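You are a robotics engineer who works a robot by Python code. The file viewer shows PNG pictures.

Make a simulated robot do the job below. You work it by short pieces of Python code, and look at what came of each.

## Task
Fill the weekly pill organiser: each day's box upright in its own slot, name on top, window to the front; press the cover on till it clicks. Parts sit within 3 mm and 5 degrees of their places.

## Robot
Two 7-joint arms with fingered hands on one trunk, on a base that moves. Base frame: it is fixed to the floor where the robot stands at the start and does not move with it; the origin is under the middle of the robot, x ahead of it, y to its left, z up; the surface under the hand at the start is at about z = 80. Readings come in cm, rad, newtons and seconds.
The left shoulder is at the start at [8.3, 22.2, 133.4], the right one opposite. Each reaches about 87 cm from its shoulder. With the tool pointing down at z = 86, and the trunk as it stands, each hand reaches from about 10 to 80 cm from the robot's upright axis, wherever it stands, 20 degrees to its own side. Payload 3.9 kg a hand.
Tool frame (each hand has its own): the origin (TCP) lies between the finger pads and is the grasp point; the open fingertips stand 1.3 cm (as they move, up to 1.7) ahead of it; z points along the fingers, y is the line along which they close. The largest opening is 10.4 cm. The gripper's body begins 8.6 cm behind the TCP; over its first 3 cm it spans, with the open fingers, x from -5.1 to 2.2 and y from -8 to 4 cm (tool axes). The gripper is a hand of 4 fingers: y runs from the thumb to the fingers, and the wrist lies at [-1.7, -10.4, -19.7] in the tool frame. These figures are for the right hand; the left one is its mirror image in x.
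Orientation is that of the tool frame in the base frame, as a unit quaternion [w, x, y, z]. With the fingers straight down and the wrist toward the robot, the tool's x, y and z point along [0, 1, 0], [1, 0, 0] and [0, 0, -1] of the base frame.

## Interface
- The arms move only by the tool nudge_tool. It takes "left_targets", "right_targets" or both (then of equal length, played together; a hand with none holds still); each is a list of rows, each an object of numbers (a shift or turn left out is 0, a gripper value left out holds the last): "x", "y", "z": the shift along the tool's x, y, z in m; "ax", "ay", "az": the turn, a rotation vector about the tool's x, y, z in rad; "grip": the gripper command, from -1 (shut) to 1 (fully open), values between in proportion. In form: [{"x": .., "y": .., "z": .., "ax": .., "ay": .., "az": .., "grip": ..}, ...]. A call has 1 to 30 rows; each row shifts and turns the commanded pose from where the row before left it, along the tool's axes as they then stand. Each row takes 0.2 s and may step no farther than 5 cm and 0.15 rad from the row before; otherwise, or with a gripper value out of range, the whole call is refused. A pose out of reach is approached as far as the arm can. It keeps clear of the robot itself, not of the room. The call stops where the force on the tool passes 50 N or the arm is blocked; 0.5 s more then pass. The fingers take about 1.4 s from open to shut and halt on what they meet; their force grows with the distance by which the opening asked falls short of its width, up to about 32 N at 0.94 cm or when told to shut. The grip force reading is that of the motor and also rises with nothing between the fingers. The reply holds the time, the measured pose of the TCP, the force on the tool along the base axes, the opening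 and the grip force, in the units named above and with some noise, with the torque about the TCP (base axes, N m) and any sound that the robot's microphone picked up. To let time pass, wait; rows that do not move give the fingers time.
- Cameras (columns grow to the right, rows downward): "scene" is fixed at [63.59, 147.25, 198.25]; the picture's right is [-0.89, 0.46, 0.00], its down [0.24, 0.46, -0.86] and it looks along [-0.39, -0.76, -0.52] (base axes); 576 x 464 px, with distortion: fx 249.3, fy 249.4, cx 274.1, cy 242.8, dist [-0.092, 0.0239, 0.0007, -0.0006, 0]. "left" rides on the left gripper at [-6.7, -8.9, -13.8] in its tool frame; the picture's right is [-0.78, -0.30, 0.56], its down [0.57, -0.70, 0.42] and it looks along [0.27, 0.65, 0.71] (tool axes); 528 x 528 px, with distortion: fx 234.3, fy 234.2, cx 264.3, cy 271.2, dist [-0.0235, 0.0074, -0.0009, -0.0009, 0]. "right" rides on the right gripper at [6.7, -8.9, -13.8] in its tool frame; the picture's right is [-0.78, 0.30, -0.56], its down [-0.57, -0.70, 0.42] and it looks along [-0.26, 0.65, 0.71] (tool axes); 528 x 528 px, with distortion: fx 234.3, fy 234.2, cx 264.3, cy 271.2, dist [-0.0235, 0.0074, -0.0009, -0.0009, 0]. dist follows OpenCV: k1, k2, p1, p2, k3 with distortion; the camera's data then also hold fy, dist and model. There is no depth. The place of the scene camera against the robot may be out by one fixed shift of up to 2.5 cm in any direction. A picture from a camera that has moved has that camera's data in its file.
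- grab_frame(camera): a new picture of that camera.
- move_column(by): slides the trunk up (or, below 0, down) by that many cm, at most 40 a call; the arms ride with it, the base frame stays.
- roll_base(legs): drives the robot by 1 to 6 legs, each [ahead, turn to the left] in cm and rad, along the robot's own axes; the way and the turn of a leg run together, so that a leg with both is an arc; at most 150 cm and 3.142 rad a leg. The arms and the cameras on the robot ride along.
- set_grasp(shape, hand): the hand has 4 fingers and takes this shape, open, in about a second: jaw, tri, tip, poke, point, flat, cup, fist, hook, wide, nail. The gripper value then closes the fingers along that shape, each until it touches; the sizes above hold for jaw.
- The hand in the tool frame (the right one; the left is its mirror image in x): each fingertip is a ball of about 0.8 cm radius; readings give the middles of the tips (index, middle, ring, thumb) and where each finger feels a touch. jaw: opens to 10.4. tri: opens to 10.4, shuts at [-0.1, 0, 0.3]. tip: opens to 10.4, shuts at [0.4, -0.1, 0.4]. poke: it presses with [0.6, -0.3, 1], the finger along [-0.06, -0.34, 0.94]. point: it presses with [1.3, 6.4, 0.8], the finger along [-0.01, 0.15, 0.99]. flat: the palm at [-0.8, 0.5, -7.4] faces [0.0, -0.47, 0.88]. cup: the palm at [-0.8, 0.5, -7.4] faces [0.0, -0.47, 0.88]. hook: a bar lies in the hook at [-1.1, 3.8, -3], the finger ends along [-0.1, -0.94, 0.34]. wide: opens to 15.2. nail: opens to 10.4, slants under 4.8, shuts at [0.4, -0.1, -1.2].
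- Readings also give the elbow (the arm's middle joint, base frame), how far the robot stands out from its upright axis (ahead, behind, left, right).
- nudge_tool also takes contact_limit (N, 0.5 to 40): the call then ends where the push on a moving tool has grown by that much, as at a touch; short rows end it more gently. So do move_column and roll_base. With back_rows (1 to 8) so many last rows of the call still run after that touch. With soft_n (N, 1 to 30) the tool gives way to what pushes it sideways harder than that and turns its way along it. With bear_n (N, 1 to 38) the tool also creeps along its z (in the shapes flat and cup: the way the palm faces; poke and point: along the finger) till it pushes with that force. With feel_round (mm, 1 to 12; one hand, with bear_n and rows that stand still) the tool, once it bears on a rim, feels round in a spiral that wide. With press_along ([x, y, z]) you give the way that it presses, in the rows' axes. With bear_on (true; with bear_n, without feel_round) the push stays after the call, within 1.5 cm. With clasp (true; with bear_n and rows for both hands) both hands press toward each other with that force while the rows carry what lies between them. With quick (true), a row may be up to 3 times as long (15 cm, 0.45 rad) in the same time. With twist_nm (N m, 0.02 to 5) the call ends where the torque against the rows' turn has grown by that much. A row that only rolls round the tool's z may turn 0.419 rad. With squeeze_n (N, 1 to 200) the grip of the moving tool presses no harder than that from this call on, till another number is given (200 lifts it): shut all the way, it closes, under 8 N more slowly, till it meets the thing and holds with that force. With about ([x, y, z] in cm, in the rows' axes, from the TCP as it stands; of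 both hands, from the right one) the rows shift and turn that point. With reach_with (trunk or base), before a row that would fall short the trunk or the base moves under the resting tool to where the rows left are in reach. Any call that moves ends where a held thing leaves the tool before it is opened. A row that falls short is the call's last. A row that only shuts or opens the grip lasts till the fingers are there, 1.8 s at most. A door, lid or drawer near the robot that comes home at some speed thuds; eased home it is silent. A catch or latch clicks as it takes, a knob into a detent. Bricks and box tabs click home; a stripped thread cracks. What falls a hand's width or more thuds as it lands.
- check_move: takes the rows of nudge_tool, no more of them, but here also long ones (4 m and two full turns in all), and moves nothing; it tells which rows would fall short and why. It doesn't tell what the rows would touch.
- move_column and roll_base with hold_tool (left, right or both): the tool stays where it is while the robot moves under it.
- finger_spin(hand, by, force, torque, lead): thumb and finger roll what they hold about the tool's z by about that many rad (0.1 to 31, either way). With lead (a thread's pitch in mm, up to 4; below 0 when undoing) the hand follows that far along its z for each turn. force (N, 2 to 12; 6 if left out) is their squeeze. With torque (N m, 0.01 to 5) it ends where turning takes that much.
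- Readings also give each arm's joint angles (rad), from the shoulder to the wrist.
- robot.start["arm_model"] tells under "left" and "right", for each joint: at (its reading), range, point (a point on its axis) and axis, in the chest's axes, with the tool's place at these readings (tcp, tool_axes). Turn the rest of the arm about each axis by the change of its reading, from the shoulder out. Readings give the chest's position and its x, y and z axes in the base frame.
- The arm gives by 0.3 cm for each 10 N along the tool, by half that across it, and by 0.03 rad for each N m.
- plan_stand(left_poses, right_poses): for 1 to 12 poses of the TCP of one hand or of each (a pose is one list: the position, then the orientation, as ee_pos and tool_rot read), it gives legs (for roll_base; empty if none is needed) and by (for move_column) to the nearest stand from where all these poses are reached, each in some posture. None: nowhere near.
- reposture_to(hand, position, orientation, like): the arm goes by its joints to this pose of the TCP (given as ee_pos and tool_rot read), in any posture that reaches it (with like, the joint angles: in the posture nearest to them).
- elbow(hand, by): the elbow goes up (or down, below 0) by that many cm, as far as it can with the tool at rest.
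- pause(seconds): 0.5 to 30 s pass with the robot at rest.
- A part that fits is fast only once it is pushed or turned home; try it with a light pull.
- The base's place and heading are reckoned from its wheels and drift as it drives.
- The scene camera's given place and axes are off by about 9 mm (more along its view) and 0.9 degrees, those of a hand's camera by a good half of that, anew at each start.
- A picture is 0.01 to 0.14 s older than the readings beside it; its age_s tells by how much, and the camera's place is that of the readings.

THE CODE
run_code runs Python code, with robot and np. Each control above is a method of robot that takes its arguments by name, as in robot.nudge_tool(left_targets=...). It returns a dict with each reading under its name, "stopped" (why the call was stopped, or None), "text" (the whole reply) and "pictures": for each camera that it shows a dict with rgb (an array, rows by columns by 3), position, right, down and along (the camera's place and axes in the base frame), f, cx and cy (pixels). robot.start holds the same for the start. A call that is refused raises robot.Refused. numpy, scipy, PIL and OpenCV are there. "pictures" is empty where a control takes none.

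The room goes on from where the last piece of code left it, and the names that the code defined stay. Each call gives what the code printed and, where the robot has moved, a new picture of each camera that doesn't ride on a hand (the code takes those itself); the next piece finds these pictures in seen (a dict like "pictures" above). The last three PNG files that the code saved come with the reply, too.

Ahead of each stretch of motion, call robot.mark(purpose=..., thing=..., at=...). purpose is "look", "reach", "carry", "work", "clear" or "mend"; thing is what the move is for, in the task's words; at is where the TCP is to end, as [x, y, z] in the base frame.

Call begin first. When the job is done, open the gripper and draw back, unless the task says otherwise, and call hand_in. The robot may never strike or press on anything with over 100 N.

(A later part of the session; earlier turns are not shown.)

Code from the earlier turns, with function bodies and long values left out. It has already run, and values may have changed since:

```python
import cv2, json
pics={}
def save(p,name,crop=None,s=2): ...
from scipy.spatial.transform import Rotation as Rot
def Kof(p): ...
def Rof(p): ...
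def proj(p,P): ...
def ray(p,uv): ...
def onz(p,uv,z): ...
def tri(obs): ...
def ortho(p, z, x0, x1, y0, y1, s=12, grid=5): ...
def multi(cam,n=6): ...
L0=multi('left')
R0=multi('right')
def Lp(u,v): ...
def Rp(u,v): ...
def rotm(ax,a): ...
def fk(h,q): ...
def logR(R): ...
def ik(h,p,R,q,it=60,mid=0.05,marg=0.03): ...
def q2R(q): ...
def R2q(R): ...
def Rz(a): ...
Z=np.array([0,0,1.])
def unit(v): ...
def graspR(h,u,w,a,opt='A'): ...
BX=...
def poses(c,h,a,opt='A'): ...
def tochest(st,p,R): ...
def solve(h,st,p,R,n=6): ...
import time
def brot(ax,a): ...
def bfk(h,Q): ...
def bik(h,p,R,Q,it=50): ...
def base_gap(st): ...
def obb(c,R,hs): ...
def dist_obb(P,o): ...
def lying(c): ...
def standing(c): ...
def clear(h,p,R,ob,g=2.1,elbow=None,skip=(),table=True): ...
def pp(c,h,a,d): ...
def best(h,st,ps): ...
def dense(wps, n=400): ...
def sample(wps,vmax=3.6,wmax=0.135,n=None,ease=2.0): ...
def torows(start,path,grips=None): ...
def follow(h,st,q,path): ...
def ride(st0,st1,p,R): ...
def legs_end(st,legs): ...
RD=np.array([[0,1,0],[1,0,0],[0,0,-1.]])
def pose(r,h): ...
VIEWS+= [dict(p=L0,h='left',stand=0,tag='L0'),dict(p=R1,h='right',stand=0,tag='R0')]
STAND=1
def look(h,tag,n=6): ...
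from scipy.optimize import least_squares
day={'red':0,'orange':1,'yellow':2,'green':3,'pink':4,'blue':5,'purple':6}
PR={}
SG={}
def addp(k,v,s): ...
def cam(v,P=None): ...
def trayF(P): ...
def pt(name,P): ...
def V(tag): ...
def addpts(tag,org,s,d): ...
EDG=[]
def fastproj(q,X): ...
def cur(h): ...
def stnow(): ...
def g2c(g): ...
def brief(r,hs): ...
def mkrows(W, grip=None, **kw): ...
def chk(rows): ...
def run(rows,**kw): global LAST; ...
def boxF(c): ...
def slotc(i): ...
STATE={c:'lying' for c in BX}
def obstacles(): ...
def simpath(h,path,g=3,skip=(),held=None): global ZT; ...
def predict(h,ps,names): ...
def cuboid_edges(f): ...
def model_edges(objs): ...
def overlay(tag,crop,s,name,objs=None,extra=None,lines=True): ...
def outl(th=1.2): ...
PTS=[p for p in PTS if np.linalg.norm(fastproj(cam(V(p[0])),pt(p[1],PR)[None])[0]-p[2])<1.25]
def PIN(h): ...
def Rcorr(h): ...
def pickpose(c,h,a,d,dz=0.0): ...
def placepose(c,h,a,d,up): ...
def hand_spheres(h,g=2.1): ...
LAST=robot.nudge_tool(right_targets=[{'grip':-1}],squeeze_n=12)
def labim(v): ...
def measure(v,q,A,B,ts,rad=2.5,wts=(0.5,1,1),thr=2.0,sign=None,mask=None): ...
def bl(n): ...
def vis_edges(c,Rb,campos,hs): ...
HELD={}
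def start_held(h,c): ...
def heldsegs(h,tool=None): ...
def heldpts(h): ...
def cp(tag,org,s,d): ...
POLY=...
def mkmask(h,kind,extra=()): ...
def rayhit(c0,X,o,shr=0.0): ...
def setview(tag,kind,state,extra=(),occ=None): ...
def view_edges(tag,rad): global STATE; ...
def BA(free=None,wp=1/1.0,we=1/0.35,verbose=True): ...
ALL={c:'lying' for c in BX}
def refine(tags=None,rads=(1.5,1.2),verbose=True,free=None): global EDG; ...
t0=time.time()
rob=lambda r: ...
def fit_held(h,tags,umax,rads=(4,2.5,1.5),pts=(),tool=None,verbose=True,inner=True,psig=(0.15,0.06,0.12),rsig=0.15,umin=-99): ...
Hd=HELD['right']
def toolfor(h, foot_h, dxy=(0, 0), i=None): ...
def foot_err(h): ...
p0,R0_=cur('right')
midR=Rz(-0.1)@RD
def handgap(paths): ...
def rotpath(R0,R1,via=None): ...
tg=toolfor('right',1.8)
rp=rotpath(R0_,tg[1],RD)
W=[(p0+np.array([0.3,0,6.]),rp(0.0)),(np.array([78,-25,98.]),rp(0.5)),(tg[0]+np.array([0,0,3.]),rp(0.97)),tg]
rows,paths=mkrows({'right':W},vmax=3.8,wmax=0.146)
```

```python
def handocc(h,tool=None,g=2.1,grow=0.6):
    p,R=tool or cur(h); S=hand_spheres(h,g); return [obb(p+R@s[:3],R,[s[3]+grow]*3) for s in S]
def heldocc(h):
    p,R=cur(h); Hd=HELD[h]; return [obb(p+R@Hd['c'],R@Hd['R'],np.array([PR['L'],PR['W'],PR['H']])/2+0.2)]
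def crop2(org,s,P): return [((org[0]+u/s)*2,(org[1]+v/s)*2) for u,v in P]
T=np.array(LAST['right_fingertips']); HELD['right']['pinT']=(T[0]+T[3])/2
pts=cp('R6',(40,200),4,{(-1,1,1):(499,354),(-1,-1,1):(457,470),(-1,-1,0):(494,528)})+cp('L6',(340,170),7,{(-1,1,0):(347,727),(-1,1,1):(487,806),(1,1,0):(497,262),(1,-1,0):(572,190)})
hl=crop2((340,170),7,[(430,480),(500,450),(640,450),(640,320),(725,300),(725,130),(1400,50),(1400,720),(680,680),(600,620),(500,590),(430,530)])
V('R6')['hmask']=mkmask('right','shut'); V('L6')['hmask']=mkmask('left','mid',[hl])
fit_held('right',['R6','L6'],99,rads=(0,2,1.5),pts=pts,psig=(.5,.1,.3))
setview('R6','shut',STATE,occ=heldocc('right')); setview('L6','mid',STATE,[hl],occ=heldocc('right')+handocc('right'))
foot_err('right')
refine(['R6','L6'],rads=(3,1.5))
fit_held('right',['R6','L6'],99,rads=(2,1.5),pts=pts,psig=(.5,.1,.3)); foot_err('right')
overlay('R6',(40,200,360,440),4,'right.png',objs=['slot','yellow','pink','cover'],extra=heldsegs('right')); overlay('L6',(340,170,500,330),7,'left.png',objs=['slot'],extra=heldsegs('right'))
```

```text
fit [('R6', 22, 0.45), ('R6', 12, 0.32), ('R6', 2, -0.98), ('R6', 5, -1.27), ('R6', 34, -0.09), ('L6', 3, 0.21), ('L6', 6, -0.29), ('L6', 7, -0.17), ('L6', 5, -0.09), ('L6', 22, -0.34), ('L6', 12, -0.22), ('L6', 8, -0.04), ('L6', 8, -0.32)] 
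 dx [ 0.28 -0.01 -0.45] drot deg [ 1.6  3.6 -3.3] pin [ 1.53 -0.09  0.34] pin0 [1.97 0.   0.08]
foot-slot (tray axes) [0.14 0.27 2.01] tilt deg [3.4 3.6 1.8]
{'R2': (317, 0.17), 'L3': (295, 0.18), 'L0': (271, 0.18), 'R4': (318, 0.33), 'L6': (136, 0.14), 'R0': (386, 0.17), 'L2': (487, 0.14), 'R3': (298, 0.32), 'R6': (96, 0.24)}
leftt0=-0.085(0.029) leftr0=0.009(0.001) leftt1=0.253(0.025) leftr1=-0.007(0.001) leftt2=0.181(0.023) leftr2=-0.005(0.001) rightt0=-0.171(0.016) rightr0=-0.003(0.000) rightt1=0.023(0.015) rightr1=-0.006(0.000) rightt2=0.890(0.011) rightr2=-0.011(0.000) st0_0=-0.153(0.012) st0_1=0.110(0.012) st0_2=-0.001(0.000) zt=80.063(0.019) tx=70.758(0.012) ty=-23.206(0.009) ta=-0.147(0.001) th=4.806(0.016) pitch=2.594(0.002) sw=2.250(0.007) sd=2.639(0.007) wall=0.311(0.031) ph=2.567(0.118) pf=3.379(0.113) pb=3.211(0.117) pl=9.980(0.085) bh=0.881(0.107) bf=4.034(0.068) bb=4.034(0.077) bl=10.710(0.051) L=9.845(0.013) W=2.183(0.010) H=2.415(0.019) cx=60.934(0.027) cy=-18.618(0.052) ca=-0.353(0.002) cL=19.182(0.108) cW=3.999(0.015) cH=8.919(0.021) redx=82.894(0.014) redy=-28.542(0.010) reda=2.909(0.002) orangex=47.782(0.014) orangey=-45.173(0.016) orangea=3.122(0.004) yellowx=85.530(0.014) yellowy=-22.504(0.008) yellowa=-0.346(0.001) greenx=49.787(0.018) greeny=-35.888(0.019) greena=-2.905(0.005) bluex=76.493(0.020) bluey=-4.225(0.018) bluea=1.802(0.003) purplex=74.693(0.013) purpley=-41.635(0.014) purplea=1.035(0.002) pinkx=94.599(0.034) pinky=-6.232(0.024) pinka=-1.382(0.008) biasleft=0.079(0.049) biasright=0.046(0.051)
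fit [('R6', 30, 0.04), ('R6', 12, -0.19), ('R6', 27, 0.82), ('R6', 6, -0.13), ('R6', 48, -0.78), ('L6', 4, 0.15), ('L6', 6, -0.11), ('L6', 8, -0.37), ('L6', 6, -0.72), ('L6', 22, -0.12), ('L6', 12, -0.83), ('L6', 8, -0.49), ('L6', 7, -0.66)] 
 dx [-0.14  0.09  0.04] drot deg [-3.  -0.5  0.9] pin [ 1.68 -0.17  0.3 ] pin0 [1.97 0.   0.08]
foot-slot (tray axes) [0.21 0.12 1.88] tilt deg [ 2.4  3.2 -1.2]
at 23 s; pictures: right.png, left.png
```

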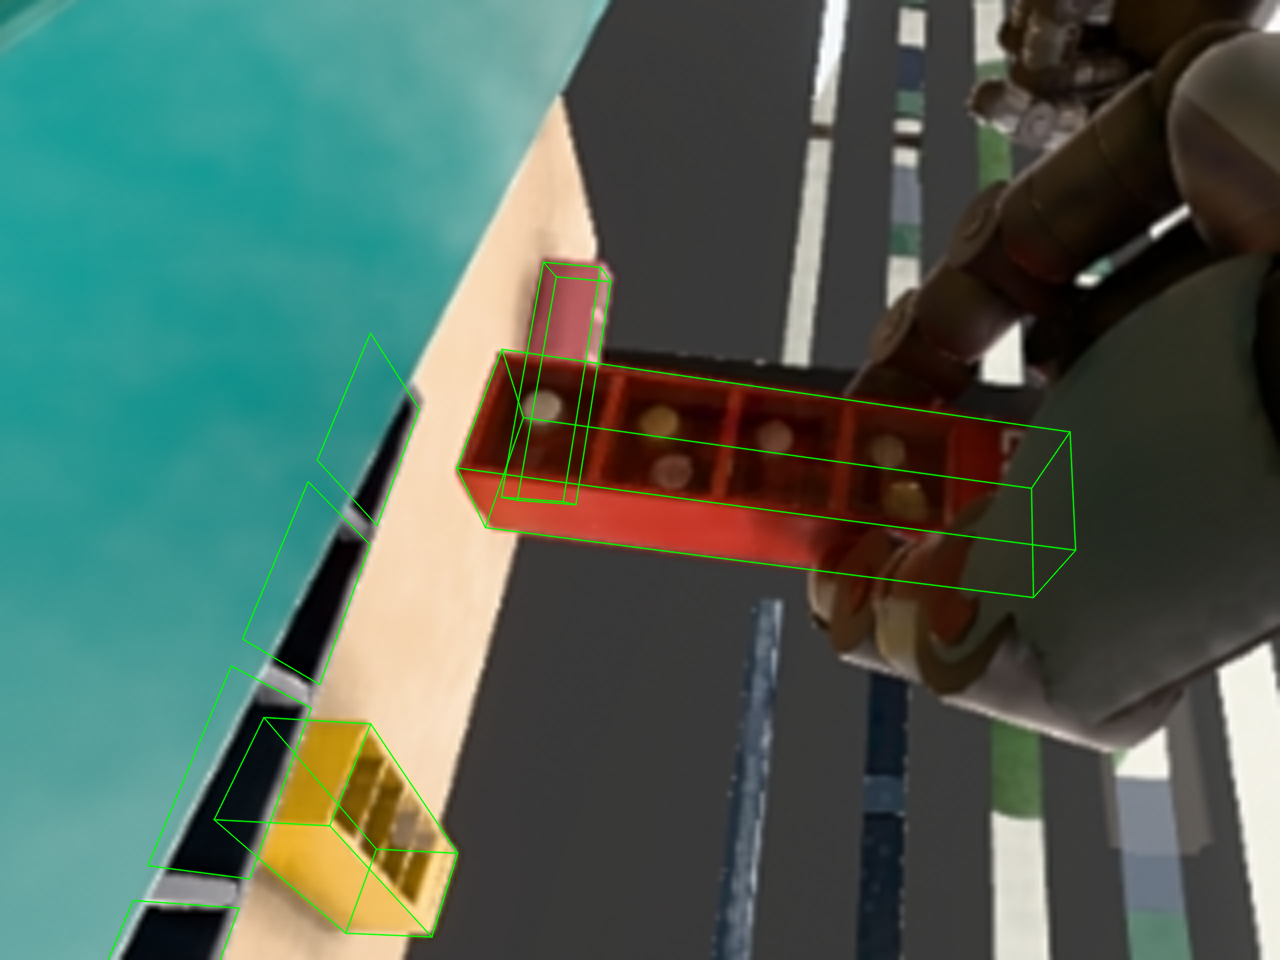

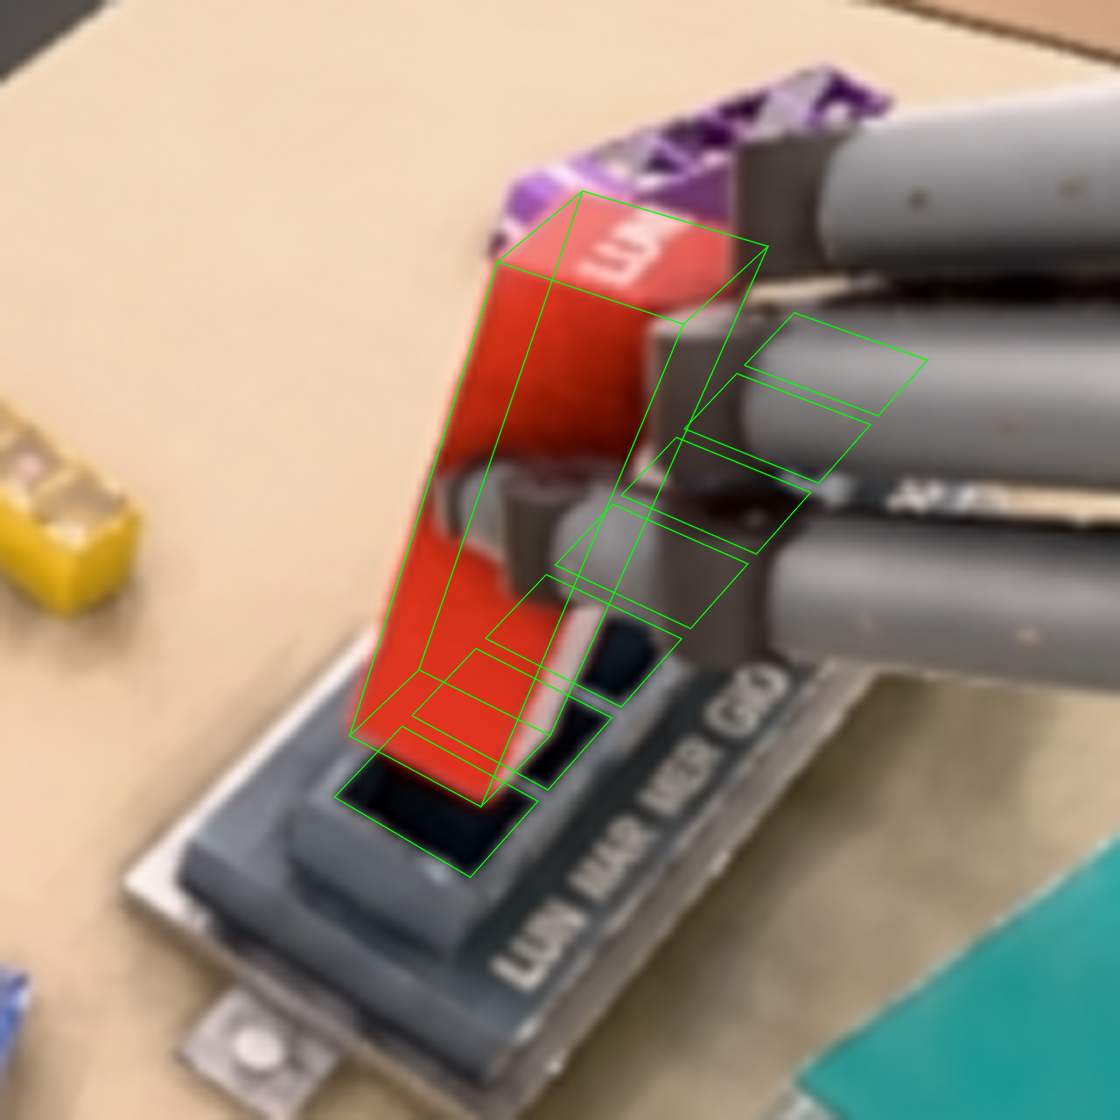

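```python
_ve=view_edges
def view_edges(tag,rad):
    out=_ve(tag,rad); v=V(tag); q=cam(v); res=[]
    for e in out:
        if e[1][0]=='slot':
            a,b=e[1],e[2]; outer=(a[2]==b[2]) or (a[1]==0 and a[3]==1==b[3]) or (a[1]==6 and a[3]==-1==b[3])
            mid=(pt(a,PR)+pt(b,PR))/2; d=unit(mid-slotc(a[1])); thick=abs((fastproj(q,(mid+d*0.3)[None])[0]-fastproj(q,mid[None])[0])@e[5][0])
            far=(mid-q['position'])@d>0
            if outer and far and thick<2.2: continue
        res.append(e)
    # far outer rim against the table
    o,Rt=trayF(PR); plate=obb(o+Z*PR['bh']/2,Rt,(4.3,11,PR['bh']/2)); pl=obb(o+Z*PR['ph']/2,Rt,(3.5,10.2,PR['ph']/2))
    a,b=('block',1,-1,1),('block',1,1,1); A,B=pt(a,PR),pt(b,PR); ts=np.linspace(.03,.97,40); X=A+np.outer(ts,B-A); Xf=q['position']+(X-q['position'])*3
    ok=~rayhit(q['position'],Xf,plate,-.3)&~rayhit(q['position'],Xf,pl,-.3); cc=X-q['position']; ok&=(cc@q['along'])/np.linalg.norm(cc,axis=1)>0.5
    global STATE
    keep=STATE; STATE=v['state']; ob=obstacles(); STATE=keep
    for k,oo in list(ob.items())+[('o',x) for x in v['occ']]:
        if k not in('tray','plinth','wall') and not(k=='cover' and v['state'].get('cover')=='gone'): ok&=~rayhit(q['position'],Xf if k in BX else X,oo,-0.1)
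    if ok.sum()>3:
        tt,uv,nn=measure(v,q,A,B,ts[ok],rad,mask=v['mask'],wts=(1,0,0),sign=(1,Rt[:,0]+Z),thr=15)
        if len(tt)>2: res.append((tag,a,b,tt,uv,nn,min(1,np.sqrt(6/len(tt))),0))
    return res
p,R=cur('right'); print(R.T@(R6['position']-p))
EDG=[e for e in EDG if not(e[0]=='R6' and e[1][0]=='slot')]; BA(verbose=False)
refine(rads=(2,1.3))
print([(e[1],e[2],len(e[3])) for e in EDG if e[0]=='R6'])
fit_held('right',['R6','L6'],99,rads=(2,1.5),pts=pts,psig=(.5,.1,.3)); foot_err('right')
overlay('R6',(40,200,360,440),4,'right.png',objs=['slot','block','yellow','pink','cover'],extra=heldsegs('right')); overlay('L6',(340,170,500,330),7,'left.png',objs=['slot'],extra=heldsegs('right'))
```

```text
[  6.60354738  -8.80353759 -13.69089434]
{'R2': (303, 0.23), 'L3': (293, 0.21), 'L0': (250, 0.17), 'R4': (322, 0.39), 'L6': (135, 0.2), 'R0': (365, 0.16), 'L2': (488, 0.15), 'R3': (300, 0.26), 'R6': (111, 0.25)}
leftt0=-0.052(0.029) leftr0=0.010(0.001) leftt1=0.262(0.026) leftr1=-0.006(0.001) leftt2=0.175(0.023) leftr2=-0.005(0.001) rightt0=-0.123(0.016) rightr0=-0.003(0.000) rightt1=0.083(0.014) rightr1=-0.005(0.000) rightt2=0.948(0.010) rightr2=-0.011(0.000) st0_0=-0.173(0.013) st0_1=0.105(0.012) st0_2=-0.001(0.000) zt=80.014(0.018) tx=70.735(0.012) ty=-23.208(0.006) ta=-0.147(0.001) th=4.801(0.016) pitch=2.594(0.002) sw=2.248(0.006) sd=2.647(0.007) wall=0.306(0.022) ph=2.561(0.117) pf=3.389(0.112) pb=3.205(0.116) pl=9.978(0.085) bh=0.876(0.106) bf=4.049(0.068) bb=4.026(0.076) bl=10.711(0.050) L=9.847(0.013) W=2.171(0.010) H=2.422(0.019) cx=60.881(0.028) cy=-18.637(0.052) ca=-0.353(0.002) cL=19.208(0.110) cW=3.978(0.015) cH=8.998(0.021) redx=82.869(0.013) redy=-28.524(0.009) reda=2.910(0.002) orangex=47.753(0.013) orangey=-45.190(0.016) orangea=3.124(0.004) yellowx=85.497(0.013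) yellowy=-22.491(0.006) yellowa=-0.345(0.001) greenx=49.749(0.018) greeny=-35.906(0.018) greena=-2.904(0.005) bluex=76.446(0.020) bluey=-4.188(0.016) bluea=1.802(0.003) purplex=74.674(0.013) purpley=-41.630(0.014) purplea=1.036(0.002) pinkx=94.545(0.033) pinky=-6.191(0.021) pinka=-1.387(0.008) biasleft=0.104(0.049) biasright=0.059(0.051)
[(('yellow', -1, -1, 0), ('yellow', 1, -1, 0), 7), (('yellow', -1, 1, 0), ('yellow', -1, 1, 1), 2), (('yellow', 1, -1, 1), ('yellow', 1, 1, 1), 7), (('yellow', -1, 1, 1), ('yellow', 1, 1, 1), 13), (('yellow', 1, -1, 0), ('yellow', 1, -1, 1), 7), (('pink', -1, -1, 0), ('pink', 1, -1, 0), 4), (('pink', -1, -1, 0), ('pink', -1, -1, 1), 4), (('pink', -1, 1, 1), ('pink', 1, 1, 1), 3), (('cover', -1, 1, 1), ('cover', 1, 1, 1), 28), (('slot', 3, 1, -1), ('slot', 3, 1, 1), 17), (('slot', 4, 1, -1), ('slot', 4, 1, 1), 13), (('slot', 4, -1, 1), ('slot', 4, 1, 1), 2), (('block', 1, -1, 1), ('block', 1, 1, 1), 4)]
fit [('R6', 30, -0.21), ('R6', 12, 0.05), ('R6', 36, 0.86), ('R6', 6, -0.01), ('R6', 36, -0.15), ('L6', 4, 0.09), ('L6', 6, -0.11), ('L6', 8, -1.13), ('L6', 6, -0.41), ('L6', 22, 0.09), ('L6', 12, -0.8), ('L6', 8, 0.1), ('L6', 5, -0.24)] 
 dx [0.05 0.02 0.03] drot deg [ 0.  -0.1  0.7] pin [ 1.62 -0.19  0.27] pin0 [1.97 0.   0.08]
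foot-slot (tray axes) [0.23 0.06 1.98] tilt deg [ 1.6  3.1 -1.2]
at 23 s; pictures: right.png, left.png
```

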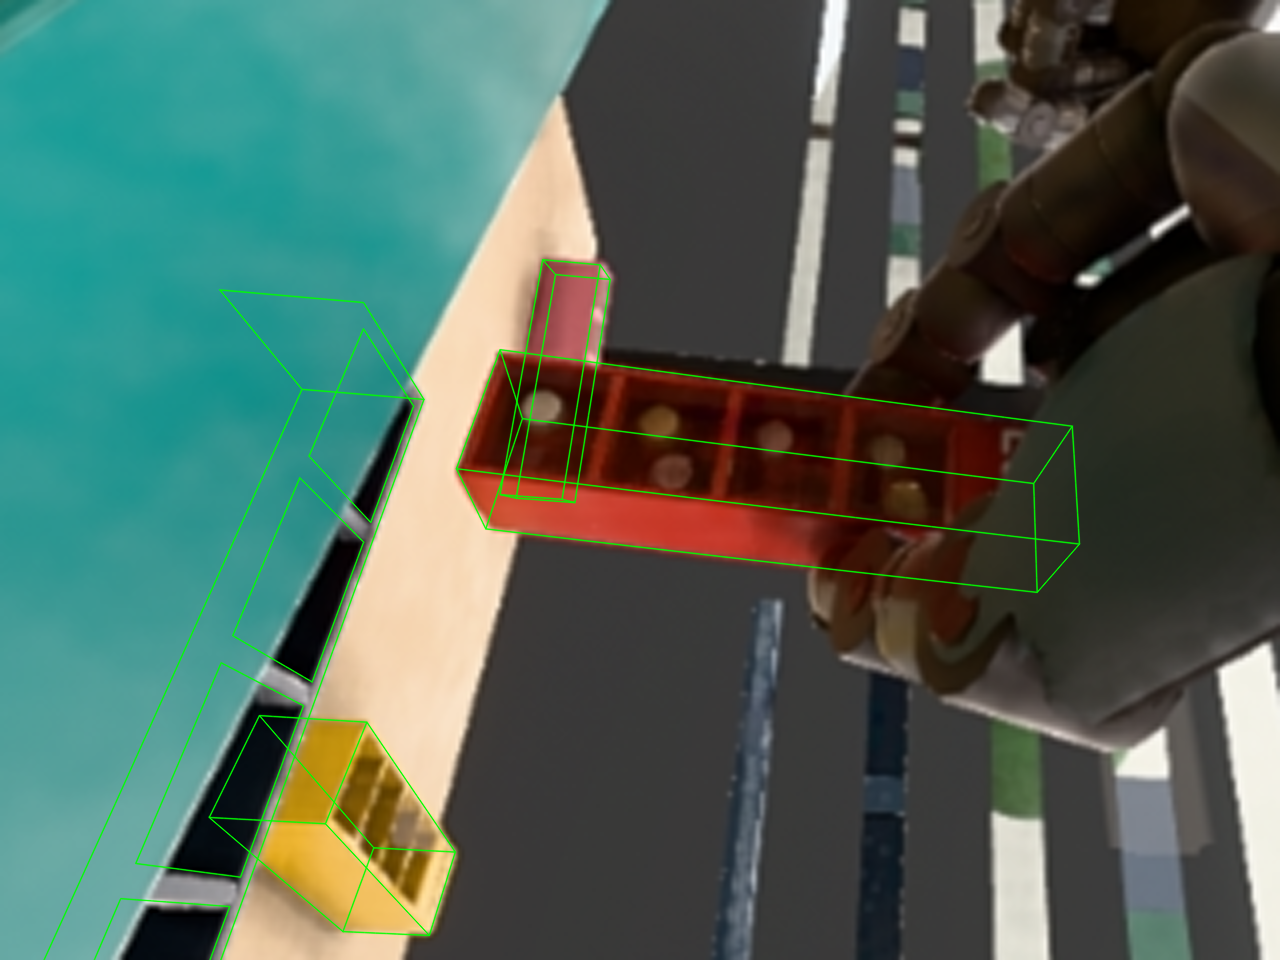

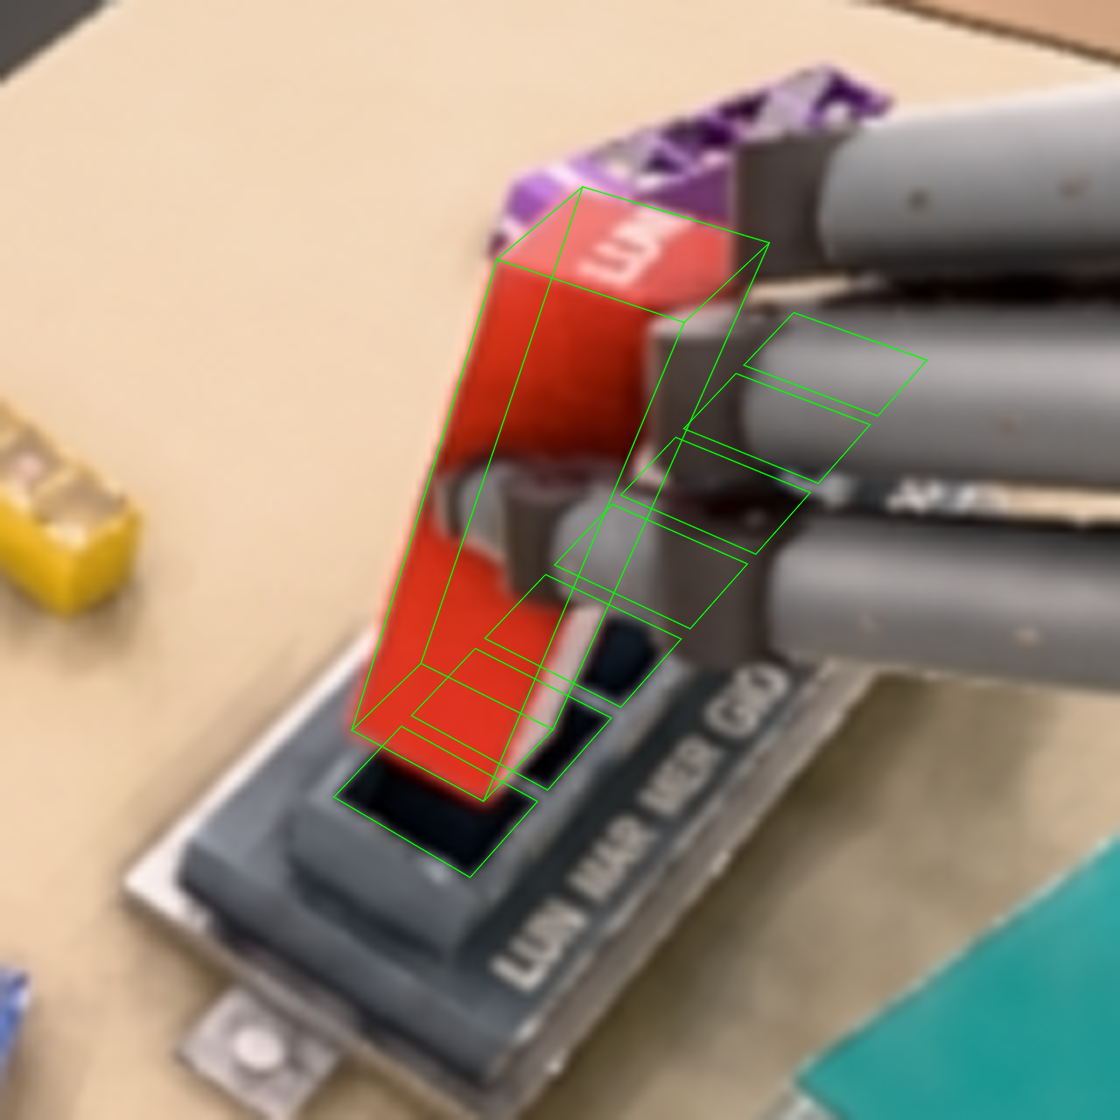

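```python
MOUNT={}
for h in ['left','right']:
    p,R=pose(robot.start,h); q={'left':L0,'right':R0}[h] if isinstance(R0,dict) else pics[h]
    q=L0 if h=='left' else V('R0')['p']
    if h=='left': print(R.T@(q['position']-p),(Rof(q)@R).round(4))
    MOUNT[h]=(RD.T@(q['position']-p),Rof(q)@Rot.from_rotvec(logR(R@RD.T)).as_matrix()@RD); print(h,R.T@(q['position']-p),(Rof(q)@R).round(4))
    MOUNT[h]=(R.T@(q['position']-p),Rof(q)@R)
p,R=cur('left'); print(R.T@(L6['position']-p),(Rof(L6)@R).round(4))
Mx=np.diag([-1,1,1.]); Mc=np.diag([-1,1,1.])
tl=(MOUNT['left'][0]+R.T@(L6['position']-p)+Mx@MOUNT['right'][0])/3
u_,s_,v_=np.linalg.svd(MOUNT['left'][1]+Rof(L6)@R+Mc@MOUNT['right'][1]@Mx); Rl=u_@v_
MOUNT={'left':(tl,Rl),'right':(Mx@tl,Mc@Rl@Mx)}; print(MOUNT)
def sync(h,q):
    R=Rof(q).T@MOUNT[h][1]; p=q['position']-R@MOUNT[h][0]; p0,R0=cur(h)
    LAST[h+'_ee_pos']=p.tolist(); LAST[h+'_tool_rot']=R2q(R); return (p-p0).round(2),np.degrees(logR(R@R0.T)).round(2)
def look(h,tag,n=10):
    p=multi(h,n); VIEWS.append(dict(p=p,h=h,stand=STAND,tag=tag)); globals()[tag]=p; print('sync',h,sync(h,p)); return p
print(sync('right',R6))
fit_held('right',['R6','L6'],99,rads=(0,2,1.5),pts=pts,psig=(.5,.1,.3)); foot_err('right')
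```

```text
[ -6.64044076  -8.94955924 -13.82676159] [[-0.7771 -0.2957  0.5555]
 [ 0.5713 -0.7017  0.4257]
 [ 0.2639  0.6482  0.7143]]
left [ -6.64044076  -8.94955924 -13.82676159] [[-0.7771 -0.2957  0.5555]
 [ 0.5713 -0.7017  0.4257]
 [ 0.2639  0.6482  0.7143]]
right [  6.68  -8.82 -13.77] [[-0.7755  0.2968 -0.5573]
 [-0.5729 -0.7018  0.4234]
 [-0.2654  0.6476  0.7143]]
[ -6.58653421  -8.94393916 -14.01875598] [[-0.7756 -0.2959  0.5575]
 [ 0.5724 -0.7019  0.4238]
 [ 0.266   0.6478  0.7138]]
{'left': (array([ -6.63565833,  -8.90449947, -13.87183919]), array([[-0.77607835, -0.29615044,  0.55677402],
       [ 0.57221296, -0.70181233,  0.42430152],
       [ 0.26509379,  0.64788454,  0.71412247]])), 'right': (array([  6.63565833,  -8.90449947, -13.87183919]), array([[-0.77607835,  0.29615044, -0.55677402],
       [-0.57221296, -0.70181233,  0.42430152],
       [-0.26509379,  0.64788454,  0.71412247]]))}
(array([ 0.19,  0.09, -0.03]), array([-0.04,  0.01,  0.06]))
fit [('R6', 30, -0.21), ('R6', 12, 0.06), ('R6', 38, 0.81), ('R6', 6, 0.02), ('R6', 33, -0.18), ('L6', 4, 0.03), ('L6', 6, -0.11), ('L6', 8, -1.12), ('L6', 6, -0.32), ('L6', 22, 0.06), ('L6', 12, -0.92), ('L6', 7, 0.08), ('L6', 5, -0.25)] 
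 dx [ 0.03 -0.11  0.17] drot deg [-0.1 -0.  -0. ] pin [ 1.59 -0.08  0.1 ] pin0 [1.97 0.   0.08]
foot-slot (tray axes) [0.23 0.06 1.98] tilt deg [ 1.6  3.  -1.3]
at 23 s; pictures: none, as the robot has not moved
```

```python
print(LAST['text'])
for t in ['L3','L4','L6']: print(t,V(t)['p']['position'].round(3),V(t)['p']['along'].round(4))
for i in range(4):
    r=robot.grab_frame(camera='right'); q=r['pictures']['right']; print(r['text'],q['position'],q['along'],q['age_s'])
print(R6['position'])
for h in ['left','right']:
    p,R,_,_=fk(h,np.array(LAST[h+'_joint angles'])); A=np.array(LAST['chest axes']).T; print(h,(A@p+LAST['chest position']).round(2))
```

```text
t: 22.8
left_ee_pos: [77.98, 1.9, 97.01]
left_tool_rot: [0.106, 0.85, 0.48, -0.189]
left_wrist_force: [0.2, 0.0, -0.1]
left_ft_torque: [0.0, -0.01, -0.02]
left_finger_gap: 4.64
left_grasp_force: 0.0
left_shape: tip
left_fingertips: [[-0.93, 3.02, 0.38], [1.17, -0.37, -4.65], [3.02, -0.79, -5.43], [-0.01, -3.19, 0.26]]
left_joint angles: [0.398, 0.955, -0.344, 1.84, 1.278, -1.065, 0.353]
left_elbow: [43.85, 33.47, 109.79]
right_ee_pos: [72.07, -15.65, 93.94]
right_tool_rot: [0.517, 0.172, 0.837, 0.055]
right_wrist_force: [-0.1, 0.1, -0.2]
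right_ft_torque: [-0.01, 0.02, 0.01]
right_finger_gap: 1.68
right_grasp_force: 12.4
right_shape: tip
right_fingertips: [[0.81, 1.23, 0.4], [-1.04, -0.11, -5.81], [-2.96, -0.56, -6.36], [0.01, -1.94, 0.29]]
right_touch: [[0.62, 0.74, 0.4], -, -, [0.14, -1.45, 0.41]]
right_joint angles: [1.51, 0.777, -2.173, 1.744, -0.929, -0.805, 1.662]
right_elbow: [42.11, -46.16, 125.66]
right joints allow a turn about the tool's z of: [2.967, -1.745]
trunk travel left (down, up): [-69.2, 24.8]
robot x, y, heading: [14.89, -4.9, -0.228]
stands out: [65.7, 24.3, 52.5, 41.0]
chest position: [14.97, -5.27, 124.0]
chest axes: [[0.9739, -0.227, 0.0], [0.227, 0.9739, -0.0002], [0.0001, 0.0002, 1.0]]
L3 [ 70.29   6.48 112.49] [ 0.5224 -0.3868 -0.7599]
L4 [ 70.33   6.46 112.5 ] [ 0.5223 -0.3862 -0.7603]
L6 [ 70.32   6.48 112.51] [ 0.5223 -0.3865 -0.7601]
taken [ 55.25 -20.43  92.27] [0.8882 0.4541 0.0705] 0.024
taken [ 55.25 -20.43  92.27] [0.8882 0.4541 0.0705] 0.024
taken [ 55.25 -20.43  92.27] [0.8882 0.4541 0.0705] 0.024
taken [ 55.25 -20.43  92.27] [0.8882 0.4541 0.0705] 0.024
[ 55.25 -20.43  92.27]
left [78.03  2.14 97.24]
right [ 72.11 -15.36  94.1 ]
at 23 s; pictures: none, as the robot has not moved
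```

```python
DAT=[('L0',[59.67,10.65,108.92]),('R0',[47.49,-40.56,113.85]),('L2',[75.38,-8.51,99.93]),('R2',[51.91,-55.68,104.87]),('L3',[77.95,1.89,97.0]),('L6',[77.98,1.9,97.01]),('R3',[79.77,-27.8,89.5]),('R4',[80.54,-28.14,81.52]),('R5',[80.5,-28.14,81.51]),('R6',[72.07,-15.65,93.94])]
for t,p in DAT:
    v=V(t); h=v['h']; R=Rof(v['p']).T@MOUNT[h][1]; m=np.array([6.68*(1 if h=='right' else -1),-8.88,-13.8]); d=v['p']['position']-p-R@m
    print(t,'base',d.round(2),'tool',(R.T@d).round(2))
a=robot.grab_frame(camera='right')['pictures']['right']['rgb'].astype(int); b=robot.grab_frame(camera='right')['pictures']['right']['rgb'].astype(int); print(np.abs(a-b).mean())
```

```text
L0 base [-0.06  0.02  0.02] tool [ 0.02 -0.06 -0.02]
R0 base [ 0.07 -0.01 -0.04] tool [-0.01  0.07  0.04]
L2 base [0.03 0.03 0.01] tool [ 0.03  0.02 -0.01]
R2 base [0.09 0.03 0.04] tool [ 0.05  0.08 -0.04]
L3 base [0.05 0.2  0.15] tool [ 0.12 -0.06 -0.22]
L6 base [0.04 0.2  0.16] tool [ 0.11 -0.06 -0.23]
R3 base [-0.03 -0.05 -0.04] tool [-0.03  0.05  0.03]
R4 base [ 0.17 -0.01  0.02] tool [ 0.15 -0.07  0.05]
R5 base [ 0.18 -0.    0.02] tool [ 0.15 -0.07  0.06]
R6 base [0.14 0.06 0.03] tool [-0.06  0.09  0.11]
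3.7088905149984694
at 23 s; pictures: none, as the robot has not moved
```

```python
def setd(t,p):
    v=V(t); h=v['h']; R=Rof(v['p']).T@MOUNT[h][1]; m=np.array([6.68*(1 if h=='right' else -1),-8.88,-13.8]); v['d']=v['p']['position']-np.array(p)-R@m
for t,p in DAT: setd(t,p)
addp('lam',0.5,3)
_cam=cam
def cam(v,P=None):
    P=P or PR; q=_cam(v,P); q['position']=q['position']-P['lam']*v.get('d',0); return q
BA(verbose=False); refine(rads=(1.5,1.3))
```

```text
{'R2': (302, 0.21), 'L3': (294, 0.21), 'L0': (250, 0.17), 'R4': (355, 0.29), 'L6': (133, 0.19), 'R0': (364, 0.2), 'L2': (489, 0.18), 'R3': (310, 0.29), 'R6': (111, 0.23)}
leftt0=0.056(0.029) leftr0=0.009(0.001) leftt1=0.303(0.025) leftr1=-0.004(0.001) leftt2=0.104(0.023) leftr2=-0.004(0.001) rightt0=-0.123(0.016) rightr0=-0.006(0.000) rightt1=0.086(0.013) rightr1=-0.006(0.000) rightt2=0.924(0.010) rightr2=-0.008(0.000) st0_0=-0.280(0.014) st0_1=0.055(0.012) st0_2=-0.002(0.000) zt=80.044(0.018) tx=70.669(0.013) ty=-23.240(0.006) ta=-0.146(0.001) th=4.779(0.016) pitch=2.590(0.002) sw=2.242(0.007) sd=2.649(0.007) wall=0.292(0.020) ph=2.520(0.117) pf=3.367(0.115) pb=3.206(0.117) pl=9.951(0.085) bh=0.872(0.104) bf=4.041(0.068) bb=4.021(0.074) bl=10.701(0.050) L=9.895(0.012) W=2.173(0.010) H=2.474(0.018) cx=60.826(0.029) cy=-18.694(0.053) ca=-0.353(0.002) cL=19.192(0.111) cW=3.990(0.016) cH=8.954(0.021) redx=82.784(0.015) redy=-28.523(0.009) reda=2.911(0.002) orangex=47.747(0.014) orangey=-45.292(0.016) orangea=3.127(0.004) yellowx=85.411(0.015) yellowy=-22.488(0.006) yellowa=-0.343(0.001) greenx=49.673(0.019) greeny=-35.997(0.019) greena=-2.903(0.005) bluex=76.317(0.021) bluey=-4.233(0.016) bluea=1.805(0.003) purplex=74.601(0.014) purpley=-41.624(0.014) purplea=1.037(0.002) pinkx=94.428(0.034) pinky=-6.179(0.021) pinka=-1.388(0.008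) biasleft=-0.022(0.047) biasright=-0.030(0.049) lam=0.632(0.044)
at 23 s; pictures: none, as the robot has not moved
```

```python
def cam(v,P=None):
    P=P or PR; q=_cam(v,P); q['position']=q['position']-0.5*v.get('d',0); k=v.get('pid',v['tag'])
    if f'v{k}_0' in P:
        x=np.array([P[f'v{k}_{i}'] for i in range(6)]); q['position']=q['position']+x[:3]; n=np.linalg.norm(x[3:])
        if n>1e-12: Q=rotm(x[3:]/n,n); q['right'],q['down'],q['along']=Q@q['right'],Q@q['down'],Q@q['along']
    return q
PR.pop('lam'); SG.pop('lam')
def addview(k):
    for i in range(6): addp(f'v{k}_{i}',0,0.07 if i<3 else 0.002)
V('L6')['pid']='L3'; V('L4')['pid']='L3'; V('R5')['pid']='R4'
for t in ['L0','R0','L2','R2','L3','R3','R4','R6']: addview(t)
t0=time.time(); BA(verbose=False); refine(rads=(1.5,1.3)); print(time.time()-t0)
fit_held('right',['R6','L6'],99,rads=(0,2,1.5),pts=pts,psig=(.5,.15,.3)); foot_err('right')
overlay('R6',(40,200,360,440),4,'right.png',objs=['slot','block','yellow','pink','cover'],extra=heldsegs('right')); overlay('L6',(340,170,500,330),7,'left.png',objs=['slot'],extra=heldsegs('right'))
```

```text
{'R2': (305, 0.19), 'L3': (295, 0.2), 'L0': (251, 0.16), 'R4': (364, 0.25), 'L6': (133, 0.17), 'R0': (364, 0.18), 'L2': (490, 0.12), 'R3': (313, 0.24), 'R6': (116, 0.18)}
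leftt0=0.087(0.084) leftr0=0.008(0.002) leftt1=0.359(0.080) leftr1=-0.004(0.002) leftt2=0.035(0.119) leftr2=-0.002(0.002) rightt0=-0.011(0.090) rightr0=-0.006(0.001) rightt1=0.067(0.049) rightr1=-0.005(0.001) rightt2=0.872(0.079) rightr2=-0.007(0.001) st0_0=-0.304(0.085) st0_1=0.049(0.085) st0_2=-0.002(0.002) zt=80.209(0.097) tx=70.602(0.069) ty=-23.245(0.041) ta=-0.143(0.002) th=4.721(0.021) pitch=2.587(0.005) sw=2.249(0.007) sd=2.650(0.009) wall=0.295(0.022) ph=2.504(0.115) pf=3.399(0.111) pb=3.171(0.117) pl=9.962(0.086) bh=0.846(0.105) bf=4.047(0.069) bb=4.004(0.075) bl=10.694(0.053) L=9.859(0.022) W=2.161(0.011) H=2.463(0.018) cx=60.747(0.077) cy=-18.703(0.069) ca=-0.350(0.003) cL=19.207(0.113) cW=3.977(0.018) cH=8.851(0.038) redx=82.674(0.071) redy=-28.496(0.045) reda=2.913(0.003) orangex=47.707(0.074) orangey=-45.334(0.060) orangea=3.130(0.004) yellowx=85.275(0.076) yellowy=-22.477(0.049) yellowa=-0.342(0.002) greenx=49.624(0.072) greeny=-36.046(0.055) greena=-2.902(0.005) bluex=76.184(0.087) bluey=-4.241(0.062) bluea=1.808(0.003) purplex=74.526(0.066) purpley=-41.604(0.046) purplea=1.038(0.003) pinkx=94.271(0.103) pinky=-6.213(0.073) pinka=-1.384(0.008) biasleft=0.021(0.049) biasright=0.007(0.052) vL0_0=0.017(0.063) vL0_1=0.008(0.063) vL0_2=-0.061(0.056) vL0_3=0.001(0.001) vL0_4=-0.001(0.001) vL0_5=-0.000(0.002) vR0_0=-0.018(0.063) vR0_1=-0.007(0.063) vR0_2=0.046(0.052) vR0_3=0.000(0.001) vR0_4=0.000(0.001) vR0_5=0.001(0.002) vL2_0=0.018(0.052) vL2_1=0.023(0.057) vL2_2=0.062(0.051) vL2_3=0.000(0.001) vL2_4=0.001(0.001) vL2_5=0.000(0.001) vR2_0=-0.007(0.061) vR2_1=0.001(0.060) vR2_2=0.009(0.049) vR2_3=0.001(0.001) vR2_4=-0.000(0.001) vR2_5=0.000(0.001) vL3_0=-0.049(0.056) vL3_1=-0.005(0.055) vL3_2=0.003(0.051) vL3_3=-0.001(0.001) vL3_4=0.001(0.001) vL3_5=0.000(0.001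) vR3_0=-0.014(0.051) vR3_1=-0.018(0.052) vR3_2=-0.051(0.041) vR3_3=-0.000(0.002) vR3_4=-0.000(0.002) vR3_5=0.000(0.001) vR4_0=-0.025(0.052) vR4_1=-0.008(0.053) vR4_2=0.052(0.044) vR4_3=-0.000(0.001) vR4_4=0.002(0.001) vR4_5=-0.000(0.001) vR6_0=0.076(0.061) vR6_1=0.009(0.065) vR6_2=-0.058(0.056) vR6_3=0.001(0.002) vR6_4=-0.001(0.001) vR6_5=-0.001(0.001)
31.53729557991028
fit [('R6', 29, -0.28), ('R6', 12, 0.05), ('R6', 39, 1.07), ('R6', 6, 0.1), ('R6', 32, 0.19), ('L6', 4, 0.08), ('L6', 5, -0.17), ('L6', 8, -1.46), ('L6', 6, -0.05), ('L6', 22, 0.05), ('L6', 12, -0.44), ('L6', 7, 0.29), ('L6', 6, -0.25)] 
 dx [ 0.11 -0.04  0.22] drot deg [ 0.9 -0.4  0.5] pin [ 1.49 -0.04 -0.12] pin0 [1.97 0.   0.08]
foot-slot (tray axes) [0.21 0.03 1.97] tilt deg [ 1.1  2.7 -0.5]
at 23 s; pictures: right.png, left.png
```

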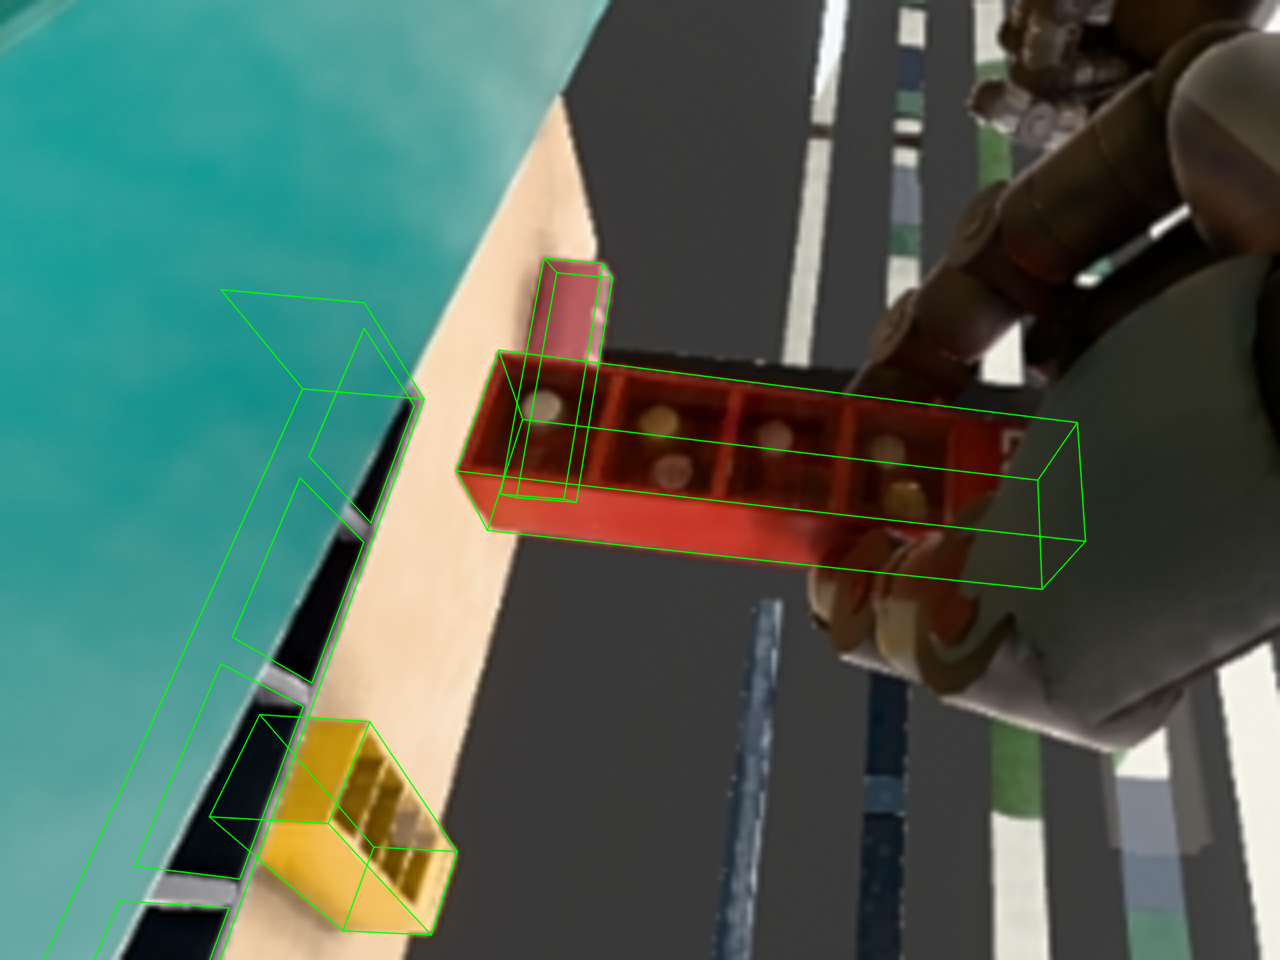

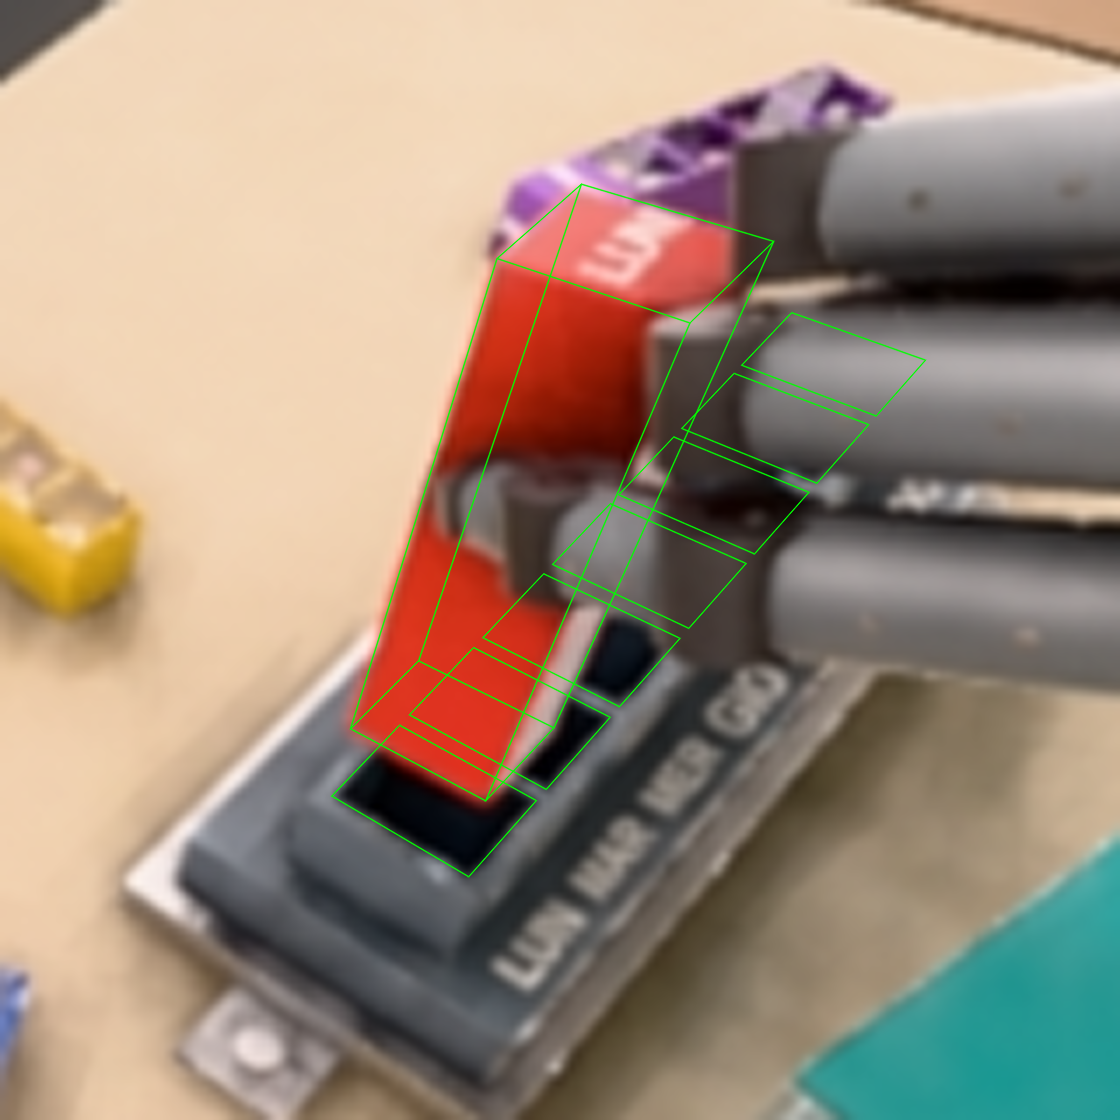

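```python
def look(h,tag,n=10,pid=None):
    p=multi(h,n); v=dict(p=p,h=h,stand=STAND,tag=tag); VIEWS.append(v); globals()[tag]=p
    setd(tag,LAST[h+'_ee_pos'])
    if pid: v['pid']=pid; v['d']=V(pid)['d']
    else: addview(tag)
    return p
def fitview(tag,rads=(2.5,1.5)):
    global EDG,PTS
    k=V(tag).get('pid',tag); E0,P0=EDG,PTS
    for rad in rads:
        EDG=view_edges(tag,rad); PTS=[]; s=BA(free=[f'v{k}_{i}' for i in range(6)],verbose=False)
    print(tag,'edges',sum(len(e[3]) for e in EDG),'view corr',np.round([PR[f'v{k}_{i}'] for i in range(6)],3))
    EDG=[e for e in E0 if e[0]!=tag]+EDG; PTS=P0
tg=toolfor('right',0.35)
rows,paths=mkrows({'right':[tg]},vmax=0.8,wmax=0.03); run(rows,contact_limit=3); foot_err('right')
look('right','R7'); look('left','L7',pid='L3')
setview('R7','shut',STATE,occ=heldocc('right')); fitview('R7')
overlay('R7',(40,200,360,440),4,'right.png',objs=['slot'],extra=heldsegs('right'),lines=False); overlay('L7',(340,170,500,330),7,'left.png',objs=['slot'],extra=heldsegs('right'),lines=False)
```

```text
t 24.4 stopped: None
  right pos [71.76, -15.44, 92.4] F [0.2, -0.2, 1.4] gap 1.68 gf 12.7 tips [0.81, 1.23, 0.4] [0.01, -1.94, 0.29] q [1.46, 0.74, -2.18, 1.71, -0.96, -0.86, 1.63] elb [42.35, -45.69, 124.4]
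  > right_touch: [[0.69, 0.82, 0.39], -, -, [0.17, -1.42, 0.24]]
  > right joints allow a turn about the tool's z of: [2.967, -1.222]
foot-slot (tray axes) [ 0.02 -0.02  0.46] tilt deg [ 0.3  0.1 -0.1]
R7 edges 26 view corr [-0.002 -0.006 -0.073 -0.001  0.001 -0.   ]
at 24 s; pictures: scene, right.png, left.png
```

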